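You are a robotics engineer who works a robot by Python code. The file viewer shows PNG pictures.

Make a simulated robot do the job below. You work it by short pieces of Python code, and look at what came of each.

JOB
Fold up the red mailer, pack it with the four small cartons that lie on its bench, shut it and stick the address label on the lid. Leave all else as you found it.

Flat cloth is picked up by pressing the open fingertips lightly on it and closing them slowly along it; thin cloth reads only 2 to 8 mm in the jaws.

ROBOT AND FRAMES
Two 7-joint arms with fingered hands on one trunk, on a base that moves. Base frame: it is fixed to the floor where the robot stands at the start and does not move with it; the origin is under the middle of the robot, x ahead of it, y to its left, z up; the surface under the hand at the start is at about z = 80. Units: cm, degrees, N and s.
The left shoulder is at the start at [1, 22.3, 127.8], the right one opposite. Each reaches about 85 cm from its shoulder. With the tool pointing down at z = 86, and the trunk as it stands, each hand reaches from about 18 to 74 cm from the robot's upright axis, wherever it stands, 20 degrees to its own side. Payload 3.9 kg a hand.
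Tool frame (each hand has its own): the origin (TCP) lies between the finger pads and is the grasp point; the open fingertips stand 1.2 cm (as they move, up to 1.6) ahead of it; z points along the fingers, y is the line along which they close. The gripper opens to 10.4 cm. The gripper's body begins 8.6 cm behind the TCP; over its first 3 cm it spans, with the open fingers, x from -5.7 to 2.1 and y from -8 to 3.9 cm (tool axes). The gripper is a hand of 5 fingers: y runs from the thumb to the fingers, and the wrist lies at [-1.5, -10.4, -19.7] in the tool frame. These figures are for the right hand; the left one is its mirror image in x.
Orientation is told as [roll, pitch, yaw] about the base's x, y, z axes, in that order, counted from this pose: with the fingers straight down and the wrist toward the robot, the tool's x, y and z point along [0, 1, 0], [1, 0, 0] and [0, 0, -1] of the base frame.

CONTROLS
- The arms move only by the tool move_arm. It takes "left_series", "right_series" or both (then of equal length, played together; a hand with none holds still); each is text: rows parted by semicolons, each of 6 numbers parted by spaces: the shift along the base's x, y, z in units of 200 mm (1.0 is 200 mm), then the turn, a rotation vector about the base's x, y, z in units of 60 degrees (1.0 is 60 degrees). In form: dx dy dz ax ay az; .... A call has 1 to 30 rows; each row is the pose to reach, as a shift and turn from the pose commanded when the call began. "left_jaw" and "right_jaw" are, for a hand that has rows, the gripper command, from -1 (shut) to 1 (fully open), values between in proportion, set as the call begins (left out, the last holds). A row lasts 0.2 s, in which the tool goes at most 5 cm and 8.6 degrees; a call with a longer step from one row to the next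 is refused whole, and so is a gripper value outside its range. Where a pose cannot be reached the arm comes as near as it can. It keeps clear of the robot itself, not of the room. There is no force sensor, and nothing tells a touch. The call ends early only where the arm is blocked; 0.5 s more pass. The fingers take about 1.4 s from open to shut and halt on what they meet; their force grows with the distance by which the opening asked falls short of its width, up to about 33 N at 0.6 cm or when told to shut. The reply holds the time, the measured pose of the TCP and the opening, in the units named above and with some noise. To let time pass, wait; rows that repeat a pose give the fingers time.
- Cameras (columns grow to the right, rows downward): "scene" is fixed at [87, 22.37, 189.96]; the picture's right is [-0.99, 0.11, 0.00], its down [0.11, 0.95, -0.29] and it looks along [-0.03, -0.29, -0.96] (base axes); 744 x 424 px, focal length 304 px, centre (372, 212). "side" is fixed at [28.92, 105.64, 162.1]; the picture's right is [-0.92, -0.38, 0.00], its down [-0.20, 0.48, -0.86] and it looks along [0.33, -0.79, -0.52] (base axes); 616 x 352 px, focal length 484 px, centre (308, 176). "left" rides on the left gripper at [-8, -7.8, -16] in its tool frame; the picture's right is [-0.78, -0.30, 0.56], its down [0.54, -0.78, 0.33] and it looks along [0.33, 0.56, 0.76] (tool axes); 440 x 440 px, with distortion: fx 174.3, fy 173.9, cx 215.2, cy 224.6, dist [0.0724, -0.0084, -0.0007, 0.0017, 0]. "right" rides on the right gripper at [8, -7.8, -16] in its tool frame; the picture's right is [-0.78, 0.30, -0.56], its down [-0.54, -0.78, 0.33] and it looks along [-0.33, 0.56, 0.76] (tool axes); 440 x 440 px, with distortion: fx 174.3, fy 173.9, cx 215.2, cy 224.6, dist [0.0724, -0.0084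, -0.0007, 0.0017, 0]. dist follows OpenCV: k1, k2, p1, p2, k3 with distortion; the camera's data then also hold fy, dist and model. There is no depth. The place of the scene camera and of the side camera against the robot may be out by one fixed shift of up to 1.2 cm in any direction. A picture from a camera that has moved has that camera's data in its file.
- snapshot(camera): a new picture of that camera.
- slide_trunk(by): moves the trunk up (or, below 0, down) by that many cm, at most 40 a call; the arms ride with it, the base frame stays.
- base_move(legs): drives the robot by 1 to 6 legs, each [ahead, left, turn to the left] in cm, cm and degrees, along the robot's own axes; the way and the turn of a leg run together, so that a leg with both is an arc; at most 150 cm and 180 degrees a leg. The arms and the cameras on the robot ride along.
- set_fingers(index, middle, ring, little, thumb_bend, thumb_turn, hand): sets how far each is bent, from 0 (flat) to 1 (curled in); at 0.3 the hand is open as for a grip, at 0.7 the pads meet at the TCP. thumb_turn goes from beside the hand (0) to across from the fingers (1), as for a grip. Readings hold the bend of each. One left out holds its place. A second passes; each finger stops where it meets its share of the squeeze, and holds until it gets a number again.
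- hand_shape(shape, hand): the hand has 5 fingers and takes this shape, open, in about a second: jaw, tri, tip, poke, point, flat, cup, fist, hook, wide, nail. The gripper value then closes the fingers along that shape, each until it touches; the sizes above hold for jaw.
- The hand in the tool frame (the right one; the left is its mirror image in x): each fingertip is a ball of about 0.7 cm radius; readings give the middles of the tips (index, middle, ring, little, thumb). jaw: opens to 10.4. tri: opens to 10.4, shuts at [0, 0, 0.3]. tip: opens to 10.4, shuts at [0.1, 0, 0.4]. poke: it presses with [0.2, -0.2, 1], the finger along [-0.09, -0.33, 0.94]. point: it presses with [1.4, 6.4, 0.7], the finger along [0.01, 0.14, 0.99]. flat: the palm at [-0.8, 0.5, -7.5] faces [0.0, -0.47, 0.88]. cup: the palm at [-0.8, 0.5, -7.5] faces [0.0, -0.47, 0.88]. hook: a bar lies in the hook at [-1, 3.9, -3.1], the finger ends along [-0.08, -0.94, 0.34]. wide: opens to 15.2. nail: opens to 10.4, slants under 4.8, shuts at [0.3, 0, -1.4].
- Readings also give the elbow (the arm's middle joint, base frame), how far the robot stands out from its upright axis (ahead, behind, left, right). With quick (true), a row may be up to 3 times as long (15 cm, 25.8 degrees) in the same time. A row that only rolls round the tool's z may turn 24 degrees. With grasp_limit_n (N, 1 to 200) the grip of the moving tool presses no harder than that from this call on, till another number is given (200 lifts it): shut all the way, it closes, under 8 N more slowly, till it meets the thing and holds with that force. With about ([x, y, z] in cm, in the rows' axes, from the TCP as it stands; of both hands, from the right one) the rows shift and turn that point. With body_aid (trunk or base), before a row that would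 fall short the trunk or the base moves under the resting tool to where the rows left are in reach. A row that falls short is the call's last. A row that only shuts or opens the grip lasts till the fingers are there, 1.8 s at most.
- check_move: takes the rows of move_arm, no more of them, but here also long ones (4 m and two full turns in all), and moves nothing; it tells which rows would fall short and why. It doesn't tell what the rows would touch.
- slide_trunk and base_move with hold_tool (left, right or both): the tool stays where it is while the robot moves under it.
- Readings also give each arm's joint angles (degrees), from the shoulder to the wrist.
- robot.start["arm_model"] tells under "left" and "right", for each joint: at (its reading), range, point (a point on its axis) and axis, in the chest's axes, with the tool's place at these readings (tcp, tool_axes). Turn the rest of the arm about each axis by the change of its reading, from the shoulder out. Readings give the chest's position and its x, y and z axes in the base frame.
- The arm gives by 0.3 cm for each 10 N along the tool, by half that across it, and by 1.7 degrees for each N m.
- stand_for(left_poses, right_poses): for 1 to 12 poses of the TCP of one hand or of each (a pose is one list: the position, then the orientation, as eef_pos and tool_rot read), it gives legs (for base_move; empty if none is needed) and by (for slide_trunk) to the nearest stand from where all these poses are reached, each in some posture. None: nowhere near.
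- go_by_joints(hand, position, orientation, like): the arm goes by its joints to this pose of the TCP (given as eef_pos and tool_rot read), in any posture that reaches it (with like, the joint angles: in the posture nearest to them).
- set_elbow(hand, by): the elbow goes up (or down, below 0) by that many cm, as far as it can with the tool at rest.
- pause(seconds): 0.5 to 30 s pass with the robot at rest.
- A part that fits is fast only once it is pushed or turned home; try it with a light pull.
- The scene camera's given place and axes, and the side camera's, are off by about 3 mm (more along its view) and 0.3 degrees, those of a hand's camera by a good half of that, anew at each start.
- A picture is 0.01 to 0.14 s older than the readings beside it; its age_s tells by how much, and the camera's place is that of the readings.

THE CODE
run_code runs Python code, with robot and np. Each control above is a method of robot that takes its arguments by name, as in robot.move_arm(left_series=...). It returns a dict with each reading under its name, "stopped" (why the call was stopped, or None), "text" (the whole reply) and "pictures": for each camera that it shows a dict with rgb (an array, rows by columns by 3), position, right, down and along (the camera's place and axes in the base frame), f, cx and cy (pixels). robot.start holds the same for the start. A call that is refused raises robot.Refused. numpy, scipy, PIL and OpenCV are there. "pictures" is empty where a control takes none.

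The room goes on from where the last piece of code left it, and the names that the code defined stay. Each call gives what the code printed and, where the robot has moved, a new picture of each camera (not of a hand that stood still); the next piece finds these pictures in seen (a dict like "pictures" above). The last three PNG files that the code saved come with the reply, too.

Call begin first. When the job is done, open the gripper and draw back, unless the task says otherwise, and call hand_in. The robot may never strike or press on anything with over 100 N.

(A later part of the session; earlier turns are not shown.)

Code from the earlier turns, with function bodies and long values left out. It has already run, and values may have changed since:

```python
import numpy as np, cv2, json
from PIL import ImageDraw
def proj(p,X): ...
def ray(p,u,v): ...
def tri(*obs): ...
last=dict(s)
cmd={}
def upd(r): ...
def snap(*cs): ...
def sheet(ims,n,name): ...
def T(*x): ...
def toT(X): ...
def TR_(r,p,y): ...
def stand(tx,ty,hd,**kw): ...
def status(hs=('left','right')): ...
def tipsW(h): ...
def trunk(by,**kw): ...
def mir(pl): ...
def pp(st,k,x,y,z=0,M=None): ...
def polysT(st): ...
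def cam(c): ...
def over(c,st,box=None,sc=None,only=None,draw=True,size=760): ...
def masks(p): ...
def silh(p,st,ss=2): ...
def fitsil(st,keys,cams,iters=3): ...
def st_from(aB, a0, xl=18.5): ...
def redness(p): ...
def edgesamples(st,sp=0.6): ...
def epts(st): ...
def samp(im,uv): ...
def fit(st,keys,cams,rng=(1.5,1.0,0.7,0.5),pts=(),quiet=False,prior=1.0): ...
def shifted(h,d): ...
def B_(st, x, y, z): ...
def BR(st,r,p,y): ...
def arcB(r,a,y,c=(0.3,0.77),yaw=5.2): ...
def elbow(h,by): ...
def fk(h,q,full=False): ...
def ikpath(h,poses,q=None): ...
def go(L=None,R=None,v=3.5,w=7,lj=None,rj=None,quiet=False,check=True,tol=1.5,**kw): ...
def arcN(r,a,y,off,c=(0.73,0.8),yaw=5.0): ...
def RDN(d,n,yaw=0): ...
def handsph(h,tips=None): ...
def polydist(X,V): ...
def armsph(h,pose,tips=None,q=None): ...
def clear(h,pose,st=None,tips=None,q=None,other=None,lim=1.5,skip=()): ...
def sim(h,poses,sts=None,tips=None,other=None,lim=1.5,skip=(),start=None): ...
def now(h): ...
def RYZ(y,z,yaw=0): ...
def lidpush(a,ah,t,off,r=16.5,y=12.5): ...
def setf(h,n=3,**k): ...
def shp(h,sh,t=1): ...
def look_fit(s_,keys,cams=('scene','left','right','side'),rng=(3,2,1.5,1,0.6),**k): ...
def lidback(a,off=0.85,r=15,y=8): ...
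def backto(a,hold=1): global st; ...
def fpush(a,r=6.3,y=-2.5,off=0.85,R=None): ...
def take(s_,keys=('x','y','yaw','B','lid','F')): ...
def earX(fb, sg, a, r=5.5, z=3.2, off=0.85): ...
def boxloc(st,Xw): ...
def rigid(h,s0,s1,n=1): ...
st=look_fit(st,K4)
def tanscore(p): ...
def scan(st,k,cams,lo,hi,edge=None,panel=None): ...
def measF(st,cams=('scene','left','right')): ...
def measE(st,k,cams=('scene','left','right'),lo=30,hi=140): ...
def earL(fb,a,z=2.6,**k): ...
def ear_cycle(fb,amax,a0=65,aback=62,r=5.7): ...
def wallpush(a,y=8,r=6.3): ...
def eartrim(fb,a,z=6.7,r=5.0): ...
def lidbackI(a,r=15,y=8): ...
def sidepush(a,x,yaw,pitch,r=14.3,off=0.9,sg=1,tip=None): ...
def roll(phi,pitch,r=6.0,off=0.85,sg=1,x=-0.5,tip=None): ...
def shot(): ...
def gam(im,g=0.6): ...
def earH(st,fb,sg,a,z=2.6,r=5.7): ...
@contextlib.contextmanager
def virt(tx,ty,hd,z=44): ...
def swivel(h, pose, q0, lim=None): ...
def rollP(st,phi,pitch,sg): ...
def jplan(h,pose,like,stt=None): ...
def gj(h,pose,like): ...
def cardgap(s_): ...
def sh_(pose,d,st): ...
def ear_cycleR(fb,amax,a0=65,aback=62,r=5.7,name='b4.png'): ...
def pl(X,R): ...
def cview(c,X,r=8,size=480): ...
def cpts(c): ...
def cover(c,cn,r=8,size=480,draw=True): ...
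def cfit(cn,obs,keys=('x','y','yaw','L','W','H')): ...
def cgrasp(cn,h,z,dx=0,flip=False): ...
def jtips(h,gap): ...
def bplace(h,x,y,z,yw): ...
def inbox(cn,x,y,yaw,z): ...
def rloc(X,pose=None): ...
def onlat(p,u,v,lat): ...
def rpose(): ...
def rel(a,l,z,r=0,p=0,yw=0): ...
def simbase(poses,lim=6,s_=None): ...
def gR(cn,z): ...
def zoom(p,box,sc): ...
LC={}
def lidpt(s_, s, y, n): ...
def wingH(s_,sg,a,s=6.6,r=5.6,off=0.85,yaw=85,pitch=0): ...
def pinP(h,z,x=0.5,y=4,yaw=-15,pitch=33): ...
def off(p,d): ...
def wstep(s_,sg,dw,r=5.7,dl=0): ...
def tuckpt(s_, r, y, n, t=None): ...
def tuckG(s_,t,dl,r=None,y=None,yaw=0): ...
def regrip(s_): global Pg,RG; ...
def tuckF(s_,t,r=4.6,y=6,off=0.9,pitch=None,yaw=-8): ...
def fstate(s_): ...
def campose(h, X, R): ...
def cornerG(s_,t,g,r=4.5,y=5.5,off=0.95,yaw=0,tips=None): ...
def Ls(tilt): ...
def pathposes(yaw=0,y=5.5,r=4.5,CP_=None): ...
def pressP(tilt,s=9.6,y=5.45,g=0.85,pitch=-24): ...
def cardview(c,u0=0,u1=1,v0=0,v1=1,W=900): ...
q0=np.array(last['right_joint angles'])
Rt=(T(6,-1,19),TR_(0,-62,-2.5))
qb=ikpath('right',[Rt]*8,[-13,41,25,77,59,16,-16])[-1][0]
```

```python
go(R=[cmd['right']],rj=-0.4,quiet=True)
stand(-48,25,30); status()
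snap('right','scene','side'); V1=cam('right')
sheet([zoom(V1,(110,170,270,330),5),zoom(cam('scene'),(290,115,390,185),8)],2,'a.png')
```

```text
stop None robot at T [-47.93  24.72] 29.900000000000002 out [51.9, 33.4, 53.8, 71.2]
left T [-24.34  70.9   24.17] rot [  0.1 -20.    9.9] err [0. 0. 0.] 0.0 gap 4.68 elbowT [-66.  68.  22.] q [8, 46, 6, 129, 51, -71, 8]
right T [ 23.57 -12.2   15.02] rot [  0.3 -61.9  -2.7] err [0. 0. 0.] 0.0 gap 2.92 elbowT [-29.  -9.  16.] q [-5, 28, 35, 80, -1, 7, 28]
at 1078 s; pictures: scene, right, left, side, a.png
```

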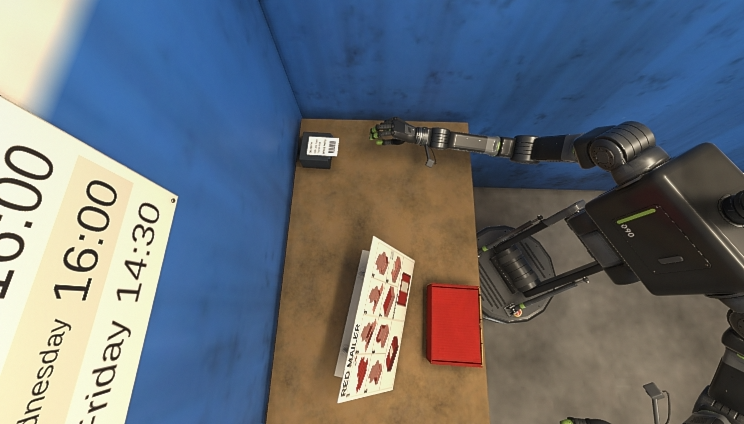

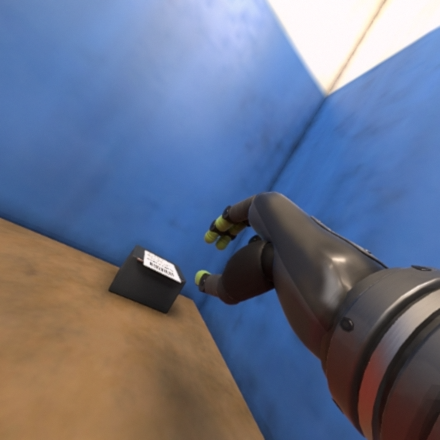

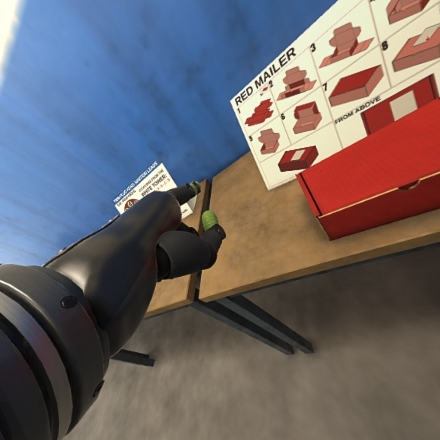

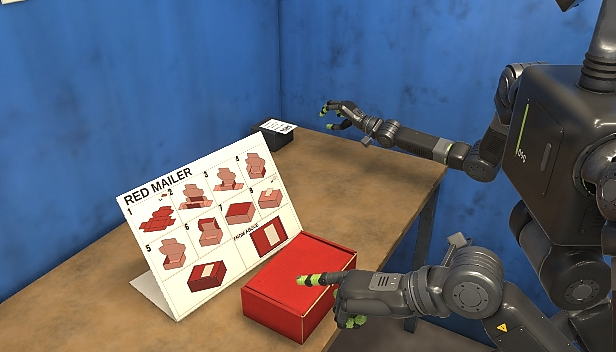

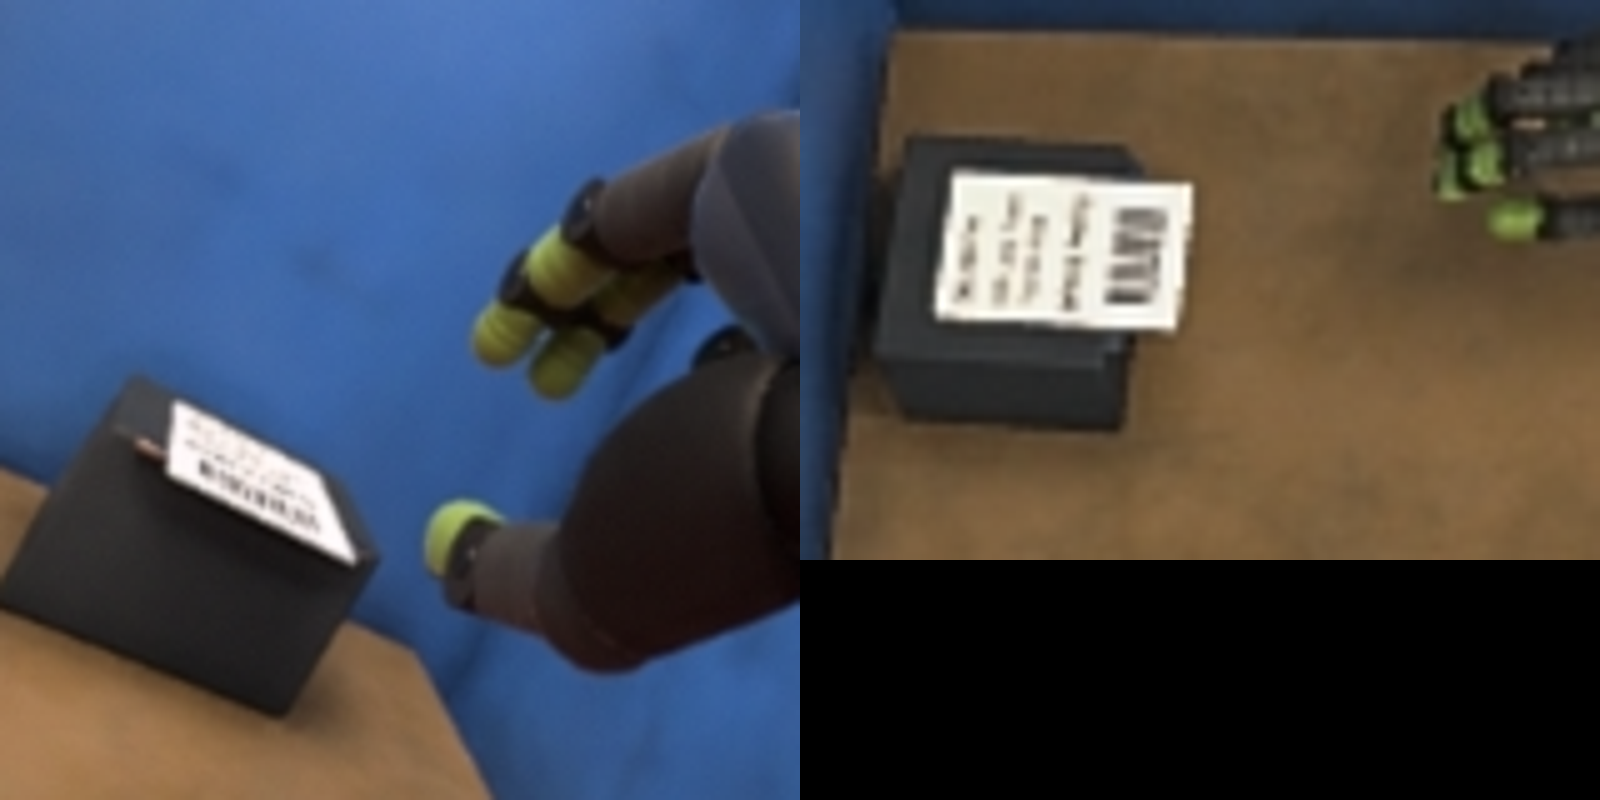

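```python
stand(-41,23,30); trunk(-3)
go(R=(T(33,-17,11),TR_(0,-62,-2.5)),v=2)
snap('right'); V2=cam('right')
go(R=(T(35,-16,19),TR_(0,-45,-2.5)),v=2.5,w=5)
snap('right'); V3=cam('right')
def labzoom(p,sc=6,pad=22,draw=None):
    uv=proj(p,T(np.array(list(LC.values())))); b=(int(uv[:,0].min()-pad),int(uv[:,1].min()-pad),int(uv[:,0].max()+pad),int(uv[:,1].max()+pad))
    b=(max(b[0],0),max(b[1],0),b[2],b[3])
    im=zoom(p,b,sc); d=ImageDraw.Draw(im); d.text((3,3),str(b)+' sc %d'%sc,fill=(255,255,0))
    if draw is not None:
        for u,v in proj(p,T(np.array(draw))): x,y=(u-b[0])*sc,(v-b[1])*sc; d.line([x-5,y,x+5,y],fill=(0,255,255)); d.line([x,y-5,x,y+5],fill=(0,255,255))
    return im
sheet([labzoom(v,draw=list(LC.values())) for v in (V1,V2,V3)],2,'a.png')
```

```text
stop None robot at T [-41.27  23.01] 30.0 out [51.9, 33.4, 53.7, 71.2]
trunk None [18.17, 8.99, 120.83] [-32.2, 7.0] [[0.9268, 0.3751, -0.0189], [-0.3752, 0.927, 0.0002], [0.0176, 0.0069, 0.9998]]
left T [-17.48  69.24  21.16] rot [  0.1 -20.    9.9] err [0. 0. 0.] 0.0 gap 4.58 elbowT [-61.  69.  23.] q [7, 57, 1, 130, 52, -61, 17]
right T [ 30.37 -13.82  12.  ] rot [  0.2 -61.9  -2.7] err [0. 0. 0.] 0.0 gap 2.92 elbowT [-22. -11.  13.] q [-6, 29, 35, 81, 7, 7, 21]
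right T [ 33.12 -16.93  10.86] rot [  0.4 -62.   -2.8] err [ 0.12  0.07 -0.14] 0.2 gap 2.92 elbowT [-19. -12.  14.] q [-2, 35, 32, 69, 8, 13, 23]
  elbow y -17.6 pred -17.5;right T [ 35.11 -16.07  18.9 ] rot [ -0.2 -44.9  -2.5] err [ 0.11 -0.07 -0.1 ] 0.2 gap 2.92 elbowT [-17. -19.  22.] q [-6, 53, 27, 83, 20, -20, 31]
at 1083 s; pictures: scene, right, left, side, a.png
```

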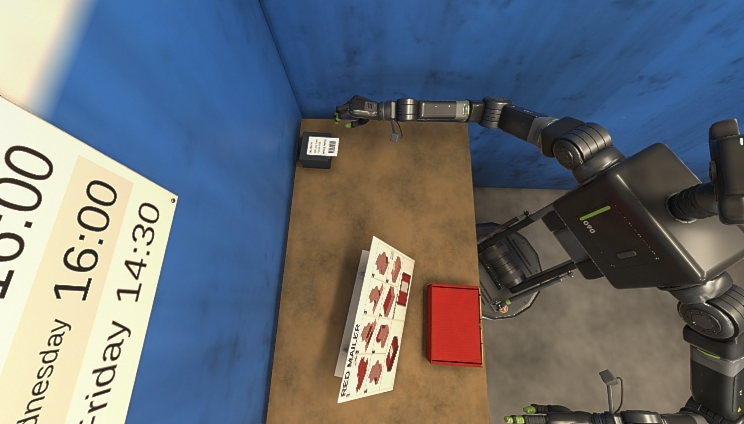

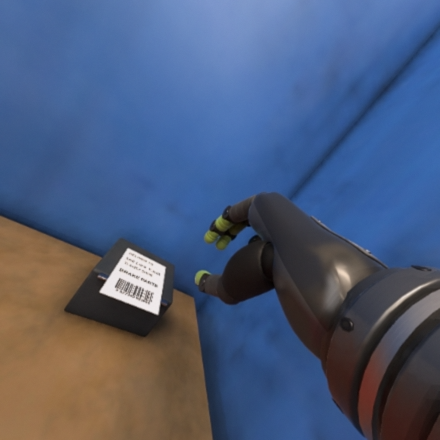

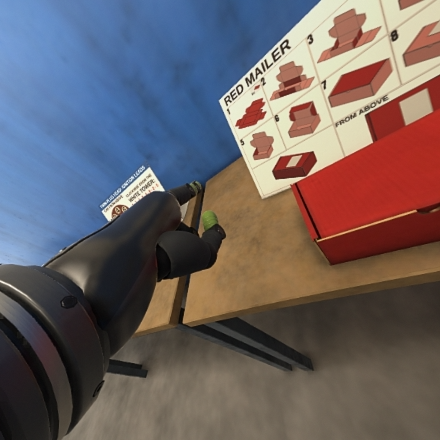

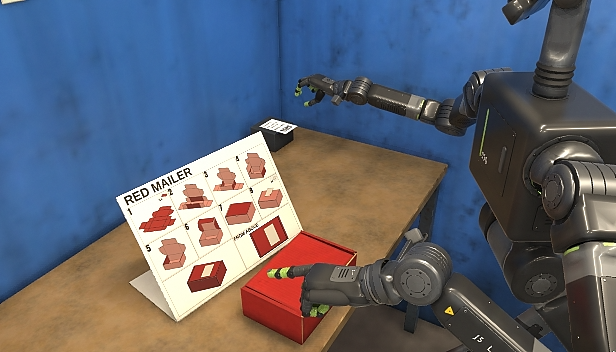

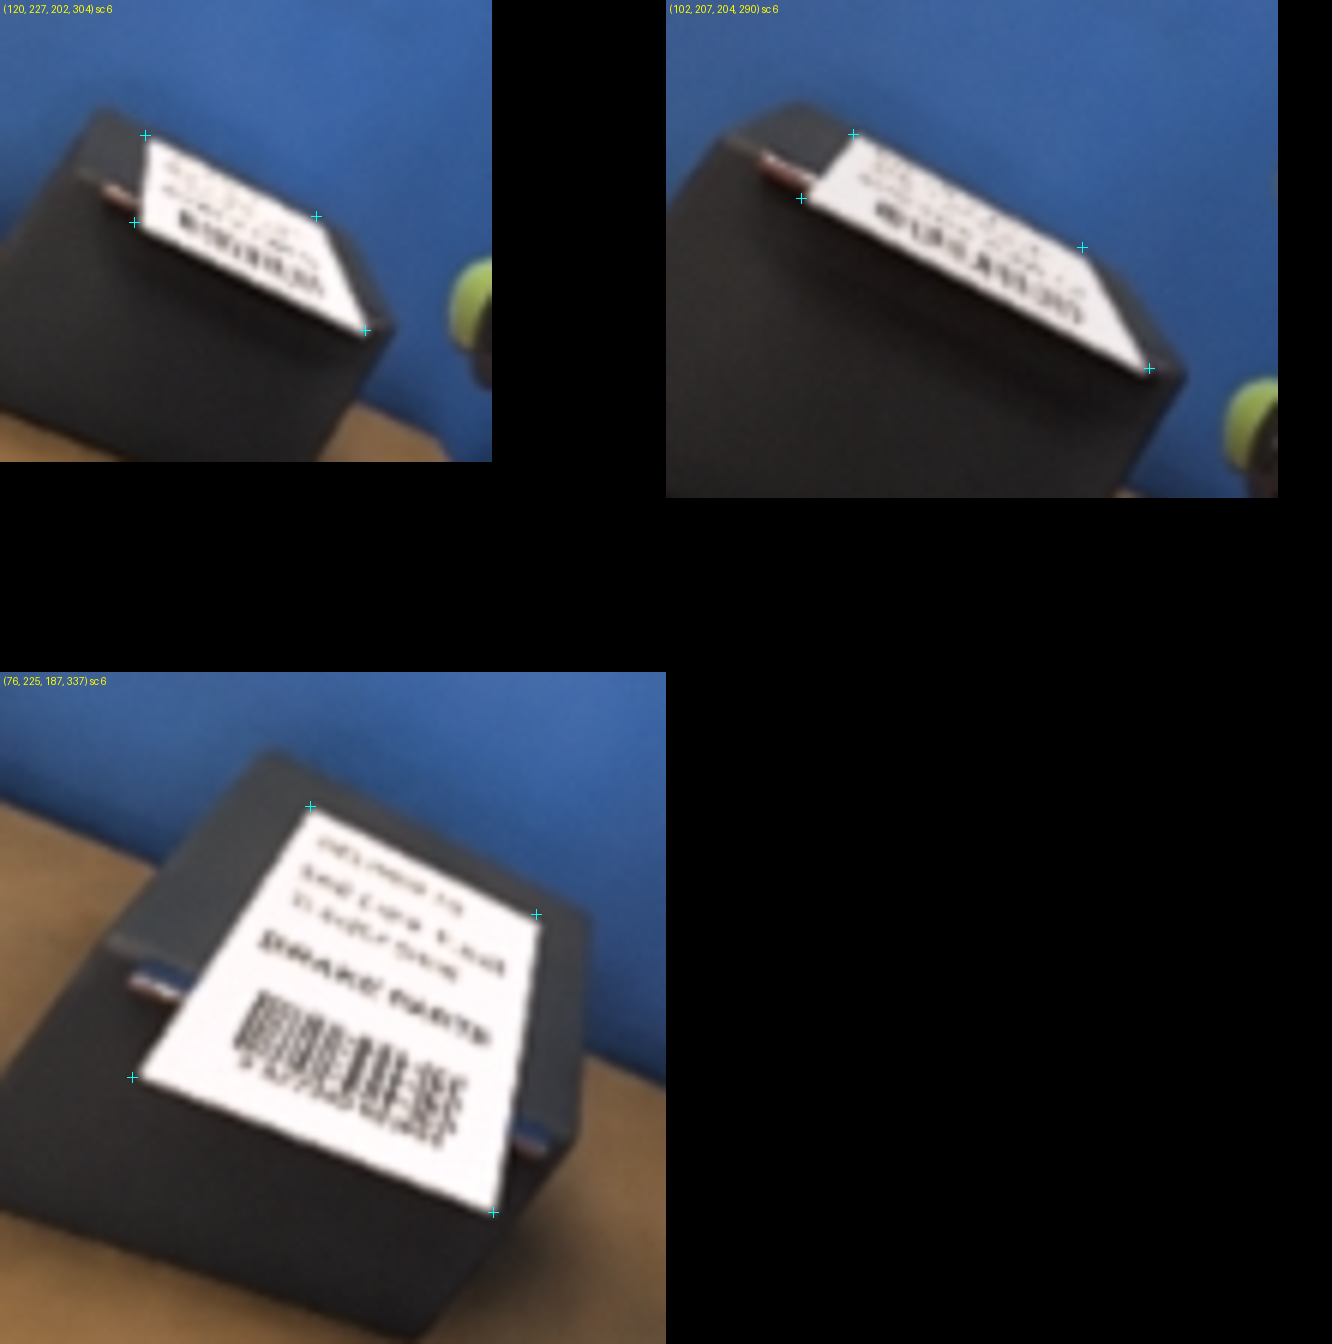

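```python
bx=[(120,227),(102,207),(76,225)]; VV=[V1,V2,V3]
obs={'BL':[(149,137),(192,134),(312,136)],'BR':[(321,223),(419,256),(541,250)],'FR':[(367,337),(484,376),(497,543)],'FL':[(140,226),(140,199),(138,405)],'bar':[(105,191),(94,160),(131,309)]}
L2={}
for k,o in obs.items():
    X,e=tri(*[(v,b[0]+x/6,b[1]+y/6) for v,b,(x,y) in zip(VV,bx,o)]); L2[k]=toT(X); print(k,L2[k].round(2),np.round(e,2))
for z in (7.3,7.4):
    for k in ('BL','BR','FR','FL'):
        x,y=obs[k][2]; d=ray(V3,76+x/6,225+y/6); X=V3['position']+d*(80+z-V3['position'][2])/d[2]; print(z,k,toT(X).round(2))
```

```text
BL [49.48 -9.37  7.47] [0.04 0.01 0.03]
BR [ 49.13 -16.98   7.57] [0.04 0.06 0.02]
FR [ 37.82 -16.65   7.33] [0.04 0.03 0.01]
FL [38.05 -8.92  7.35] [0.09 0.04 0.05]
bar [40.57 -7.88  7.17] [0.11 0.08 0.05]
7.3 BL [49.8  -9.36  7.3 ]
7.3 BR [ 49.61 -17.15   7.3 ]
7.3 FR [ 37.86 -16.66   7.3 ]
7.3 FL [38.14 -8.88  7.3 ]
7.4 BL [49.62 -9.35  7.4 ]
7.4 BR [ 49.44 -17.1    7.4 ]
7.4 FR [ 37.75 -16.61   7.4 ]
7.4 FL [38.03 -8.87  7.4 ]
at 1083 s; pictures: none, as the robot has not moved
```

```python
LC={k:L2[k] for k in ('BL','BR','FR','FL')}
RL=TR_(0,-64,-2); LG=(T(39.1,-12.82,7.49),RL)
pre=(T(33.5,-12.62,7.5),RL)
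RP=[(T(31,-12.5,12),TR_(0,-60,-2)),pre]
sim('right',RP+[LG],None,lim=4)
go(R=RP,v=2,w=4)
snap('right','side','scene'); V4=cam('right')
sheet([labzoom(V4,draw=list(LC.values()),pad=45,sc=5),zoom(cam('side'),(240,100,440,200),5)],2,'a.png')
print(toT(np.array(tipsW('right'))).round(2))
```

```text
0 q [-4, 29, 34, 82, 2, 3, 25] e0.00 el [-22. -10.  13.] 
1 q [4, 28, 32, 64, 0, 20, 22] e0.00 el [-18.  -8.  12.] table:house 1.9,fore 3.7
2 q [18, 33, 26, 44, -1, 26, 22] e0.00 el [-11.  -7.  16.] table:house 1.9
  elbow y -14.1 pred -14.1;  elbow y -9.0 pred -8.8;right T [ 33.7  -12.54   7.42] rot [  0.5 -64.   -2.4] err [ 0.2   0.08 -0.08] 0.2 gap 2.92 elbowT [-18.  -8.  13.] q [4, 28, 31, 64, 2, 20, 21]
[[ 35.12 -11.83   9.23]
 [ 34.98 -13.54   9.33]
 [ 28.21 -14.86   9.23]
 [ 27.7  -15.98   9.37]
 [ 32.96 -12.54   5.14]]
at 1087 s; pictures: scene, right, side, a.png
```

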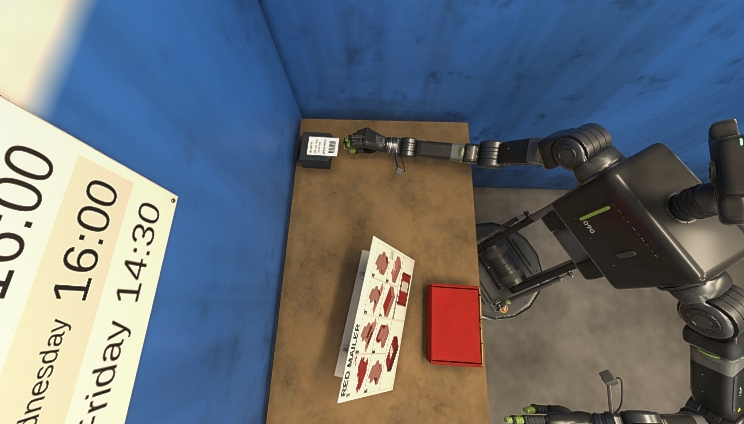

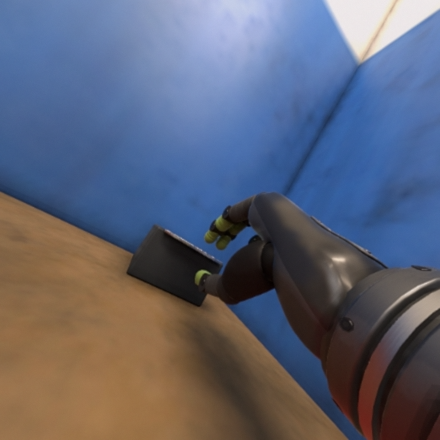

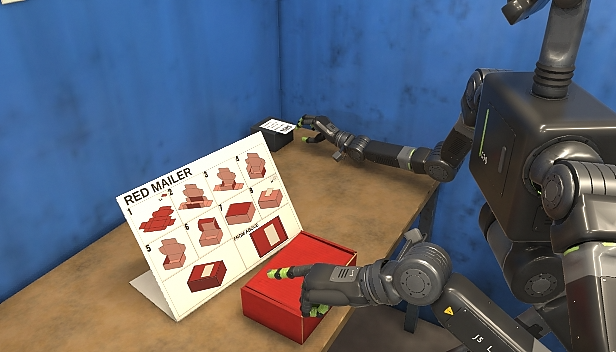

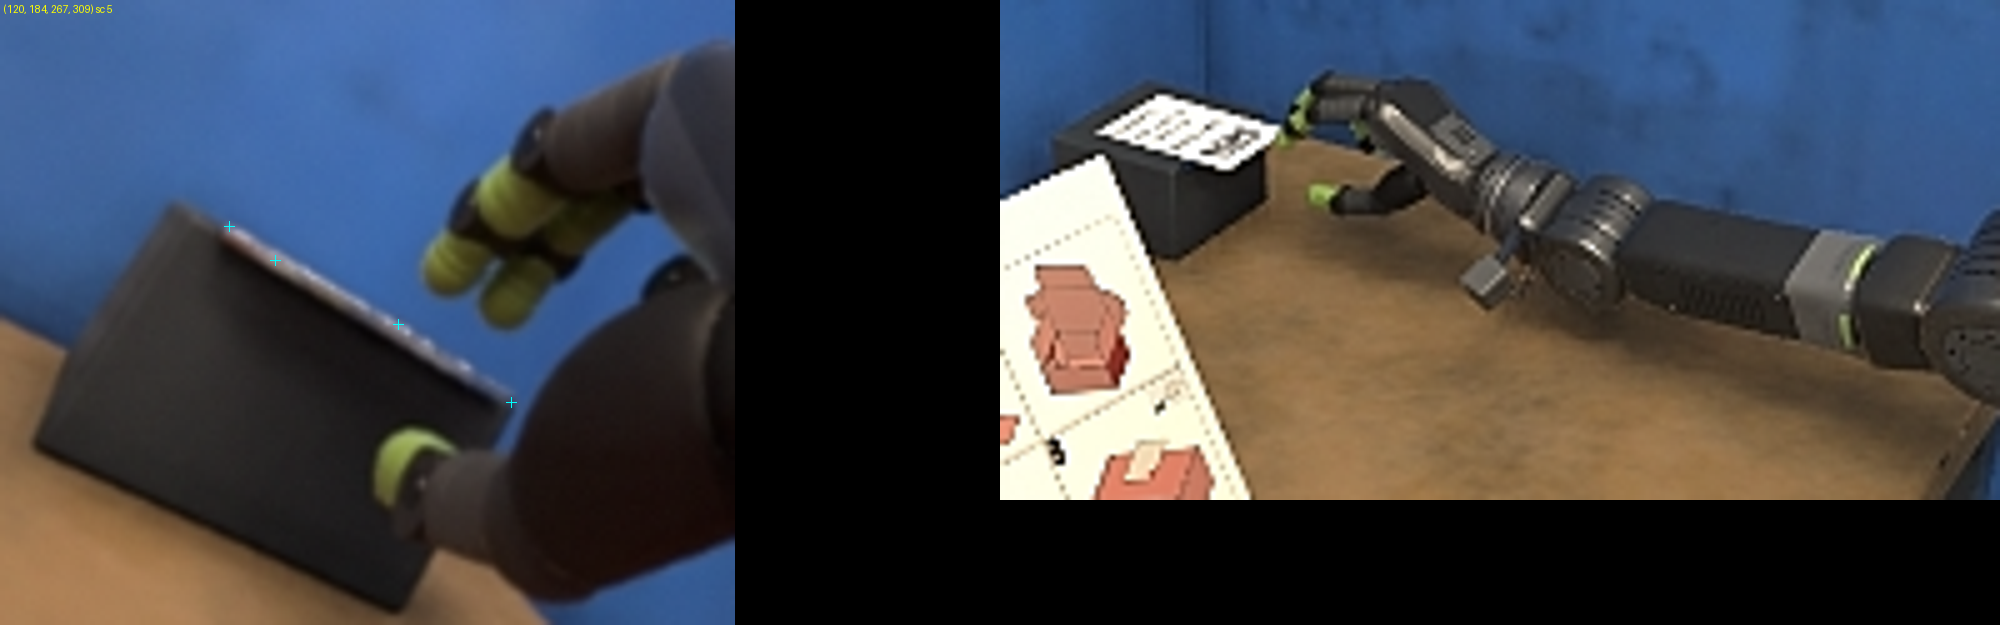

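```python
tw=toT(np.array(tipsW('right')))
pts=list(LC.values())+[tw[0],tw[1],tw[4]]
im=labzoom(V4,draw=pts,pad=45,sc=10)
d=ImageDraw.Draw(im); b=(120,184)
for X in (tw[0],tw[1],tw[4]):
    Xw=T(X); v=Xw-V4['position']; v/=np.linalg.norm(v); a=np.cross(v,[0,0,1]); a/=np.linalg.norm(a); c=np.cross(v,a)
    uv=proj(V4,np.array([Xw+0.7*(a*np.cos(t)+c*np.sin(t)) for t in np.linspace(0,6.29,30)])); d.line([tuple(x) for x in (uv-b)*10],fill=(255,0,255))
im.save('a.png'); print(toT(V4['position']))
```

```text
[16.2  -4.04  7.51]
at 1087 s; pictures: a.png
```

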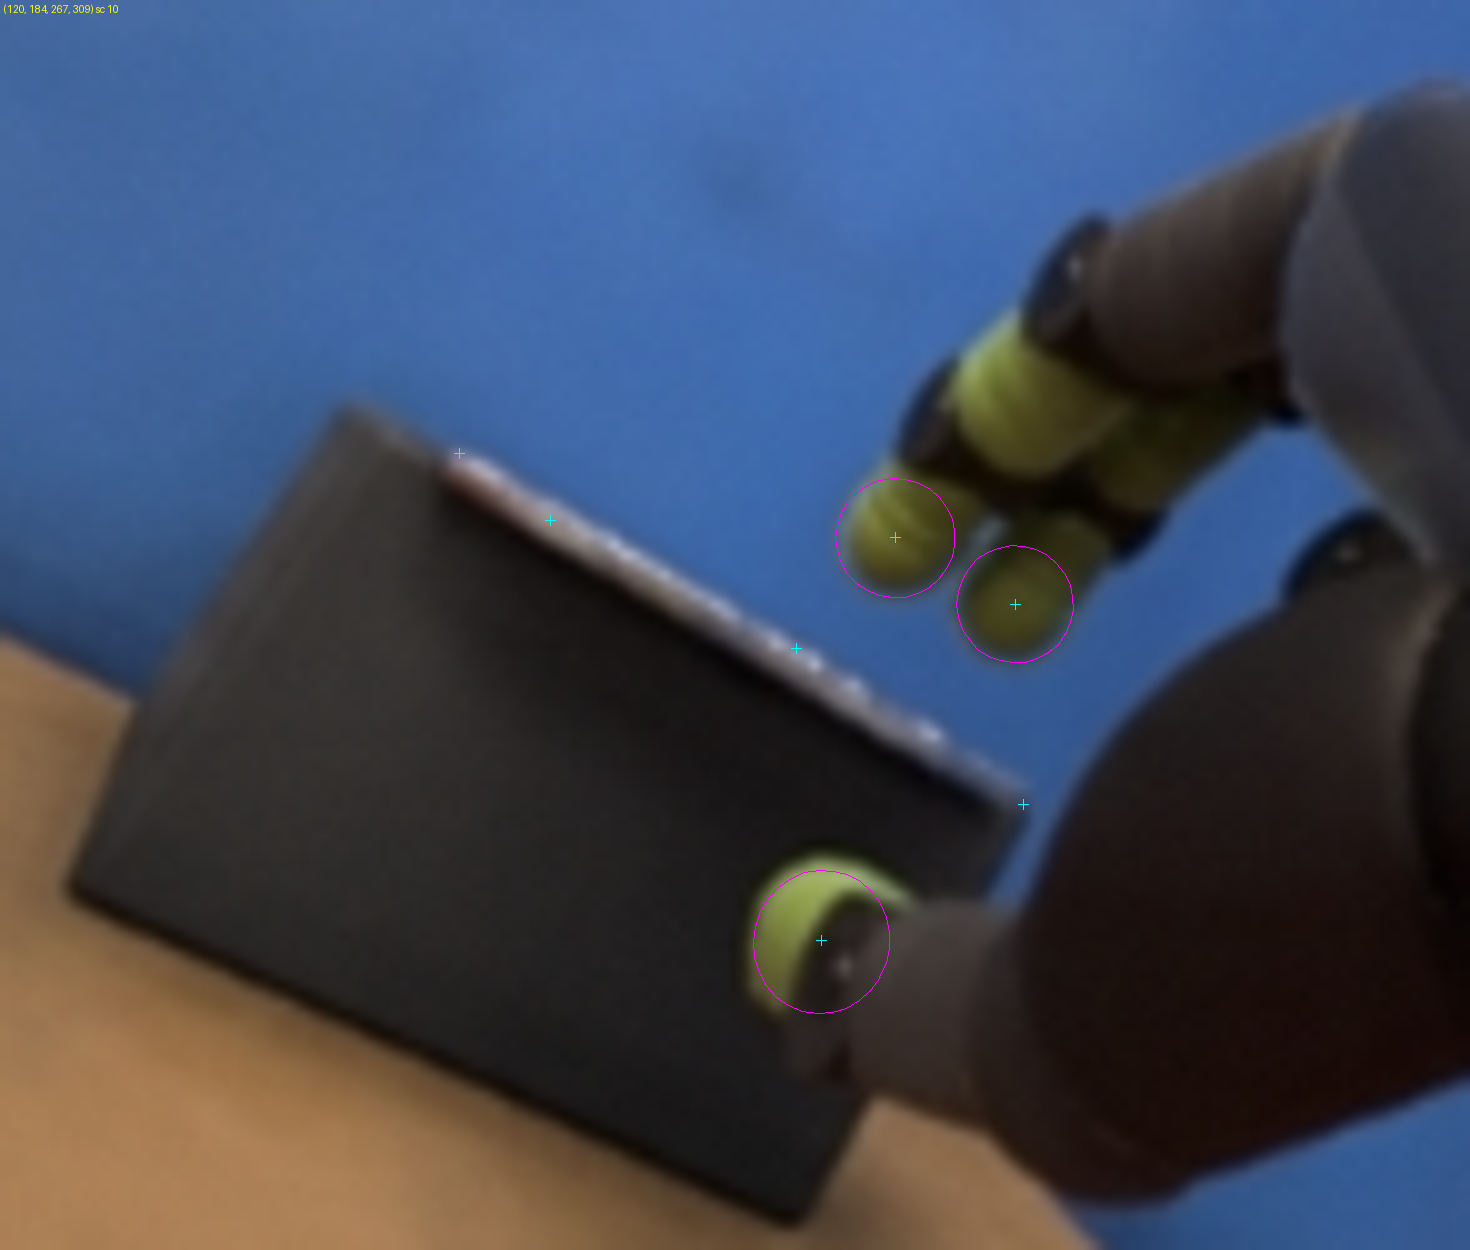

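```python
LG=(T(39.0,-12.85,7.62),RL)
go(R=[(T(36,-12.75,7.62),RL),LG],v=1.0)
upd(robot.pause(seconds=0.5)); status(['right'])
snap('right','side','scene'); V5=cam('right')
sheet([zoom(V5,(110,190,270,330),6),zoom(cam('side'),(240,100,340,170),9),zoom(cam('scene'),(290,115,390,185),9)],2,'a.png')
print(toT(np.array(tipsW('right'))).round(2))
```

```text
right T [ 39.11 -12.81   7.58] rot [  0.6 -63.9  -2.6] err [ 0.11  0.04 -0.04] 0.3 gap 2.92 elbowT [-11.  -7.  15.] q [17, 34, 25, 45, 1, 26, 22]
right T [ 39.09 -12.81   7.6 ] rot [  0.6 -63.8  -2.3] err [ 0.09  0.04 -0.02] 0.4 gap 2.92 elbowT [-11.  -7.  16.] q [17, 34, 25, 45, 1, 26, 22]
[[ 40.52 -12.1    9.41]
 [ 40.38 -13.81   9.51]
 [ 33.61 -15.15   9.42]
 [ 33.11 -16.27   9.57]
 [ 38.34 -12.81   5.32]]
at 1089 s; pictures: scene, right, side, a.png
```

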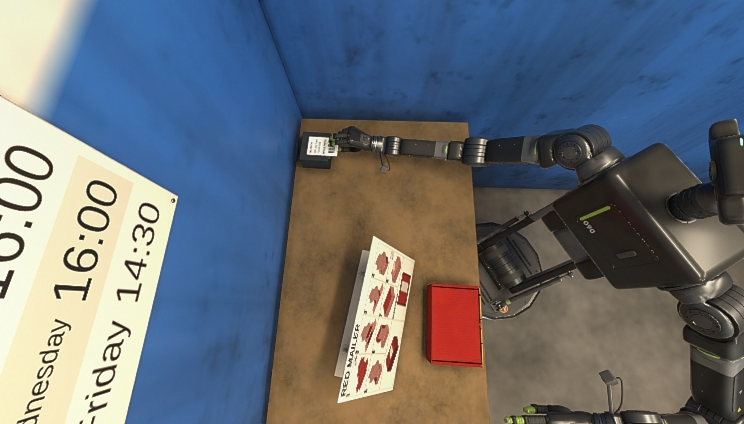

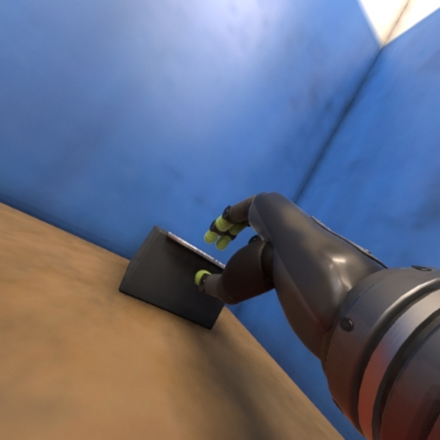

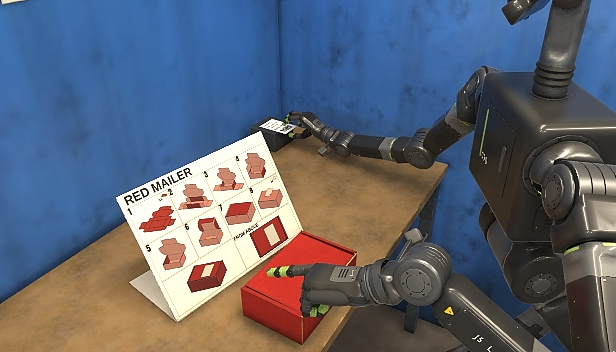

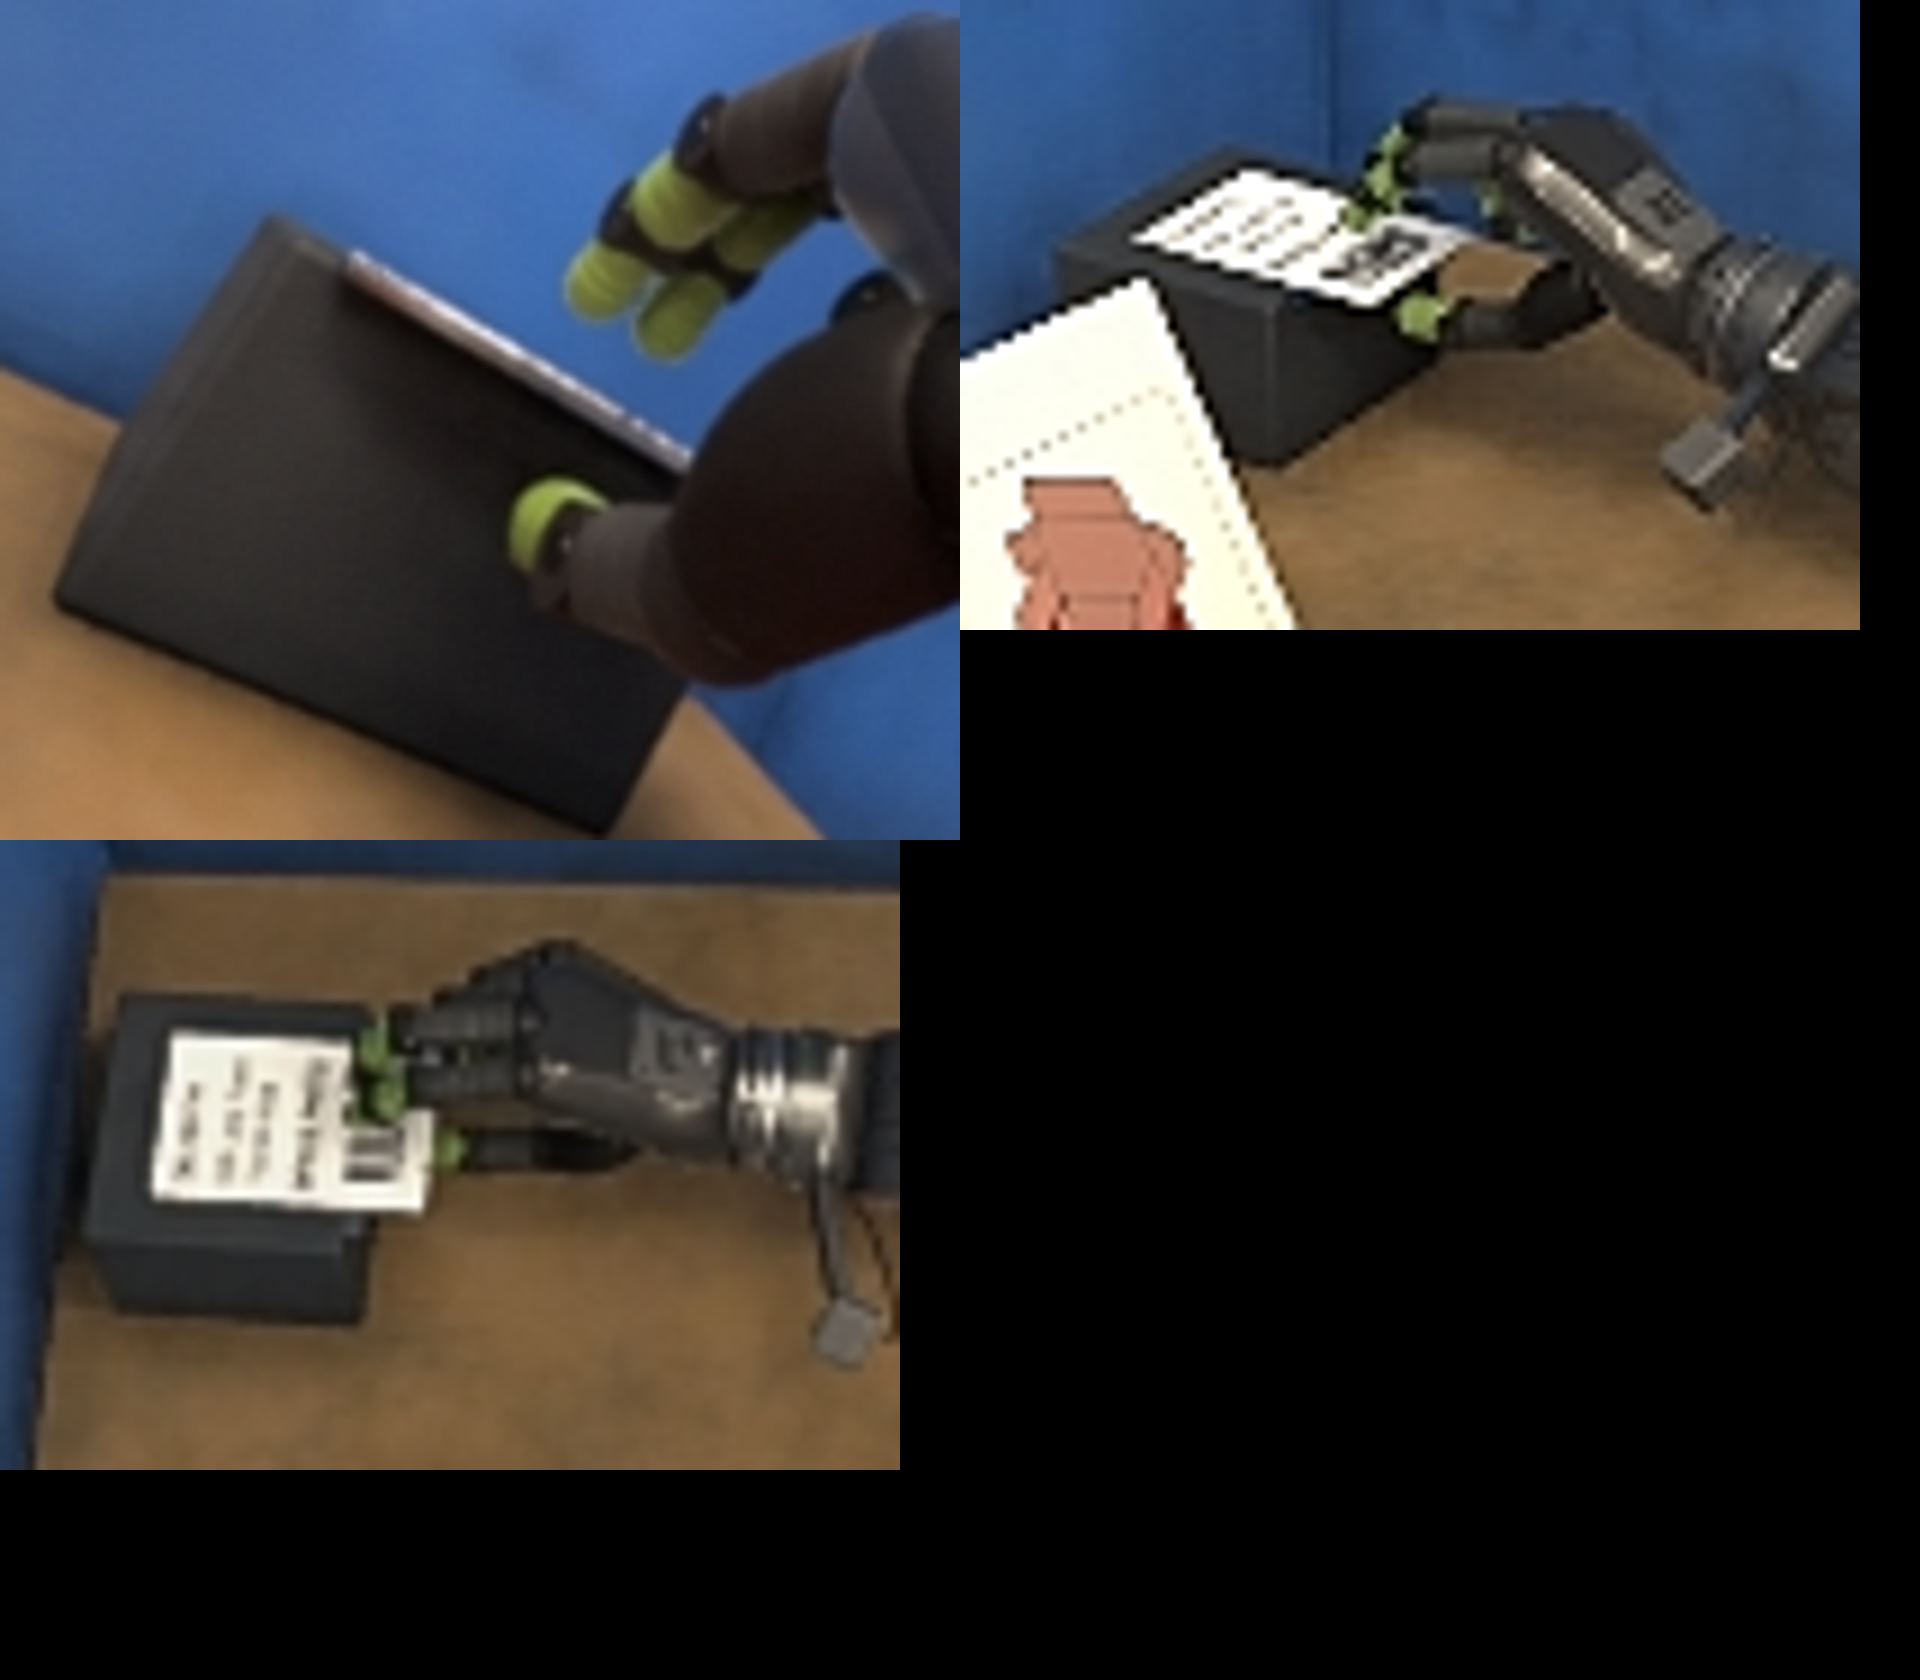

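```python
go(R=[cmd['right']],rj=-0.8,quiet=True,grasp_limit_n=7); upd(robot.pause(seconds=0.5))
print(last['right_finger_gap'],toT(np.array(tipsW('right')))[[0,1,4]].round(2))
snap('right'); Va=cam('right')
go(R=[cmd['right']],rj=-1,quiet=True,grasp_limit_n=7); upd(robot.pause(seconds=1.5))
print(last['right_finger_gap'],last['right_bend'],toT(np.array(tipsW('right')))[[0,1,4]].round(2)); status(['right'])
snap('right','side','scene'); V5=cam('right')
def lab4():
    sheet([zoom(Va,(140,205,250,310),7),zoom(cam('right'),(140,205,250,310),7),zoom(cam('side'),(240,100,340,170),7.7),zoom(cam('scene'),(290,115,390,185),7.7)],2,'a.png')
lab4()
```

```text
1.15 [[ 39.94 -12.05   8.57]
 [ 39.96 -13.8    8.62]
 [ 38.75 -12.81   6.37]]
0.06 [0.7, 0.7, 1.0, 1.0, 0.71, 1.0] [[ 39.85 -12.02   8.21]
 [ 39.82 -13.73   8.32]
 [ 39.09 -12.92   7.  ]]
right T [ 39.14 -12.86   7.77] rot [  0.5 -64.2  -2.5] err [ 0.14 -0.01  0.15] 0.3 gap 0.06 elbowT [-11.  -7.  15.] q [17, 34, 25, 45, 1, 26, 21]
at 1094 s; pictures: scene, right, side, a.png
```

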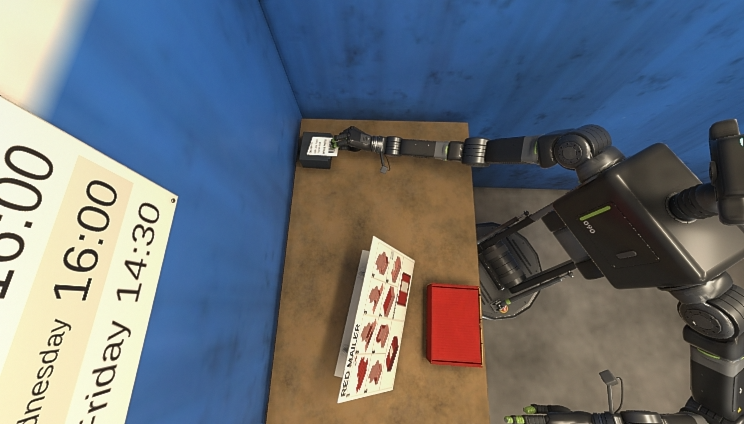

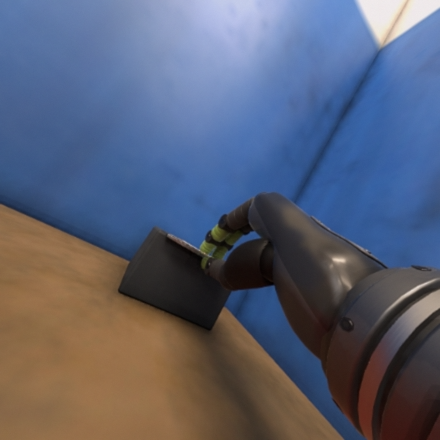

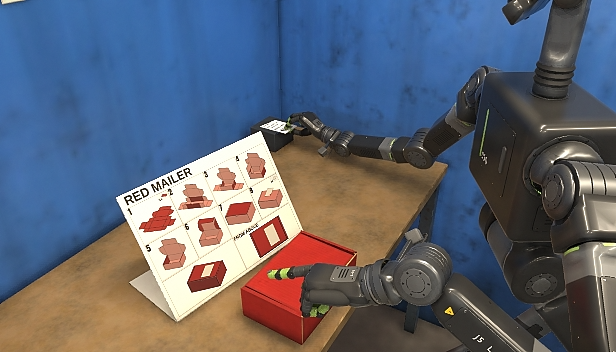

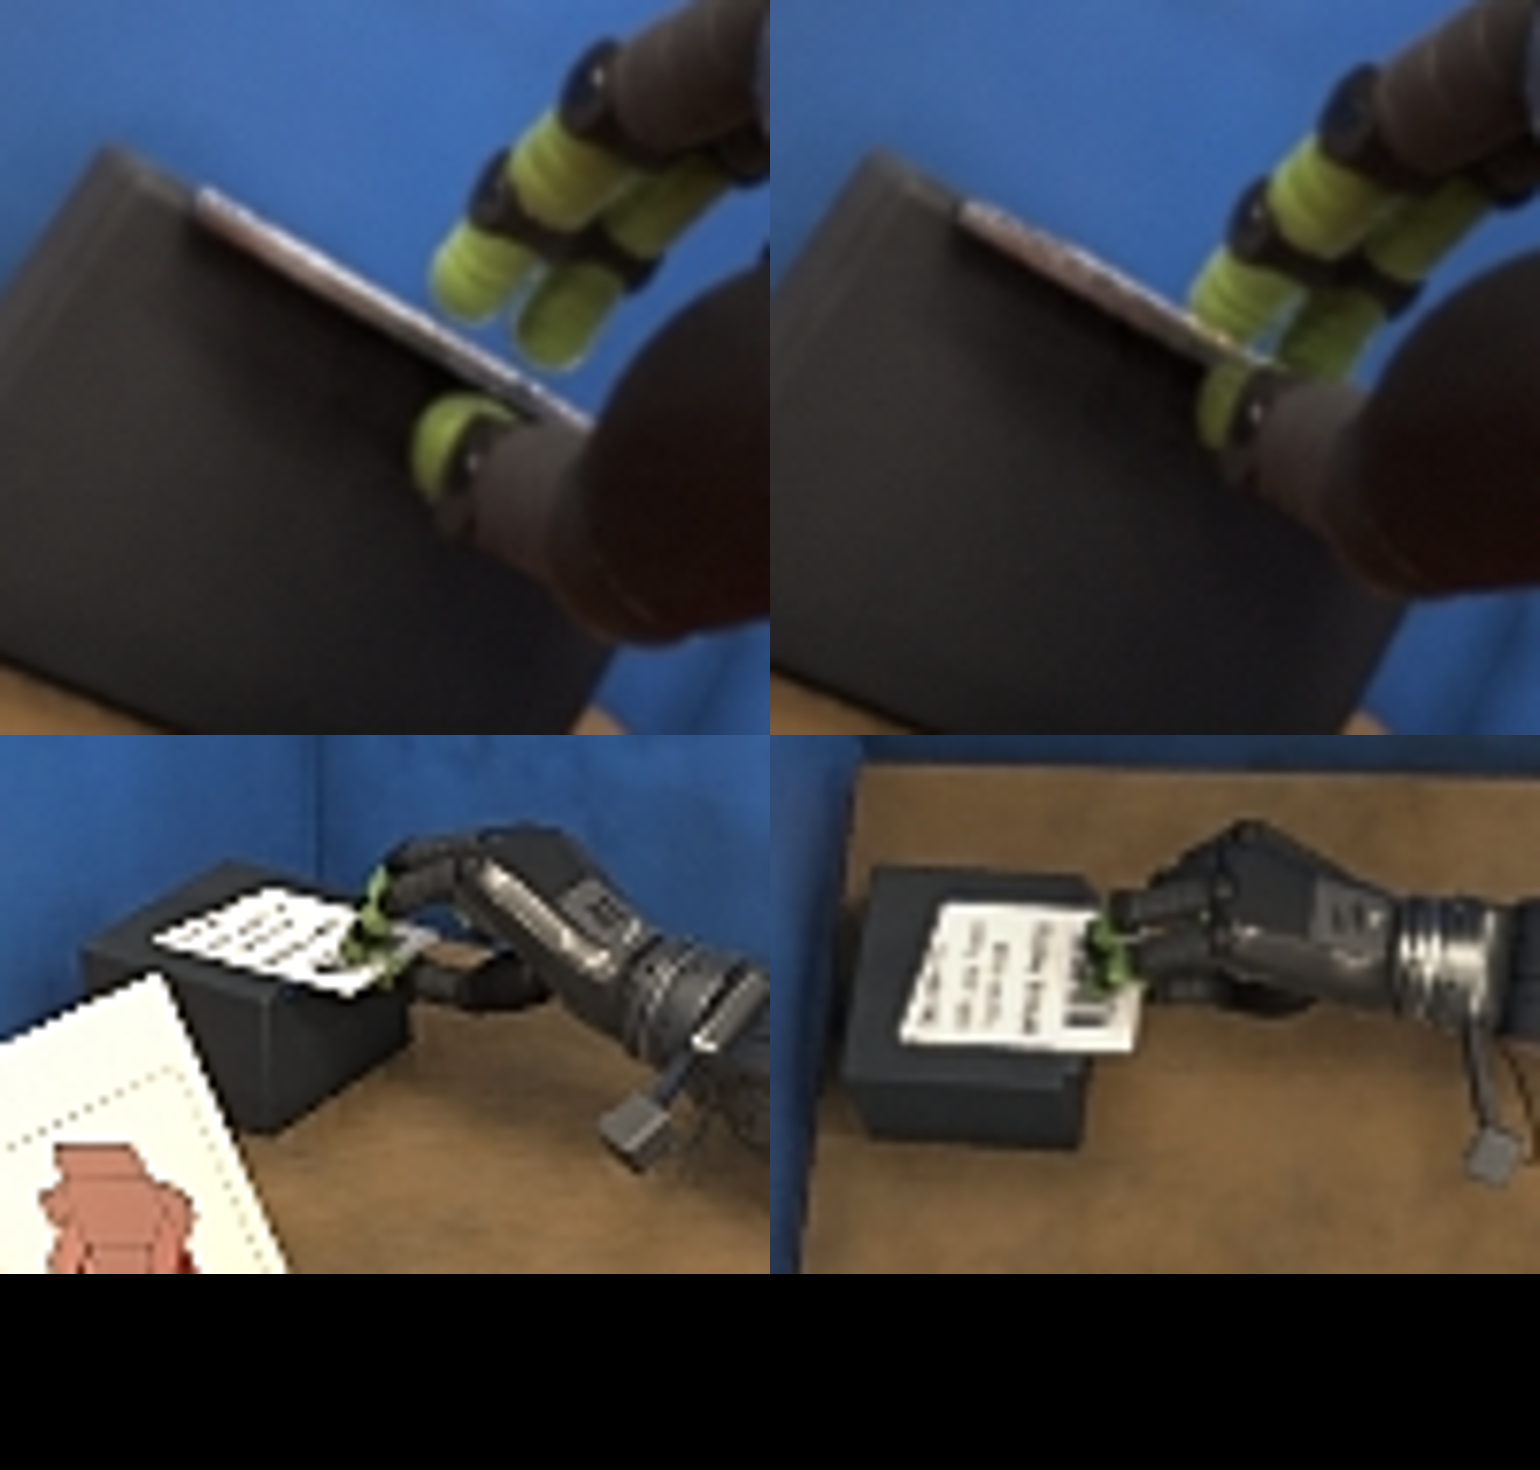

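```python
Va=cam('right')
go(R=(T(39.15,-12.85,9.7),RL),v=0.4)
print(last['right_finger_gap'],last['right_bend'],last['right_fingertips'])
snap('right','side','scene'); lab4()
```

```text
right T [ 39.44 -12.92   9.63] rot [  0.6 -64.   -2.4] err [ 0.29 -0.07 -0.07] 0.3 gap 0.04 elbowT [-12.  -8.  15.] q [16, 34, 25, 50, 1, 21, 22]
0.04 [0.7, 0.7, 1.0, 1.0, 0.71, 1.0] [[0.79, 0.59, 0.34], [-0.89, 0.58, 0.44], [-2.49, -0.45, -6.48], [-3.69, -0.64, -7.1], [-0.03, -0.59, 0.17]]
at 1096 s; pictures: scene, right, side, a.png
```

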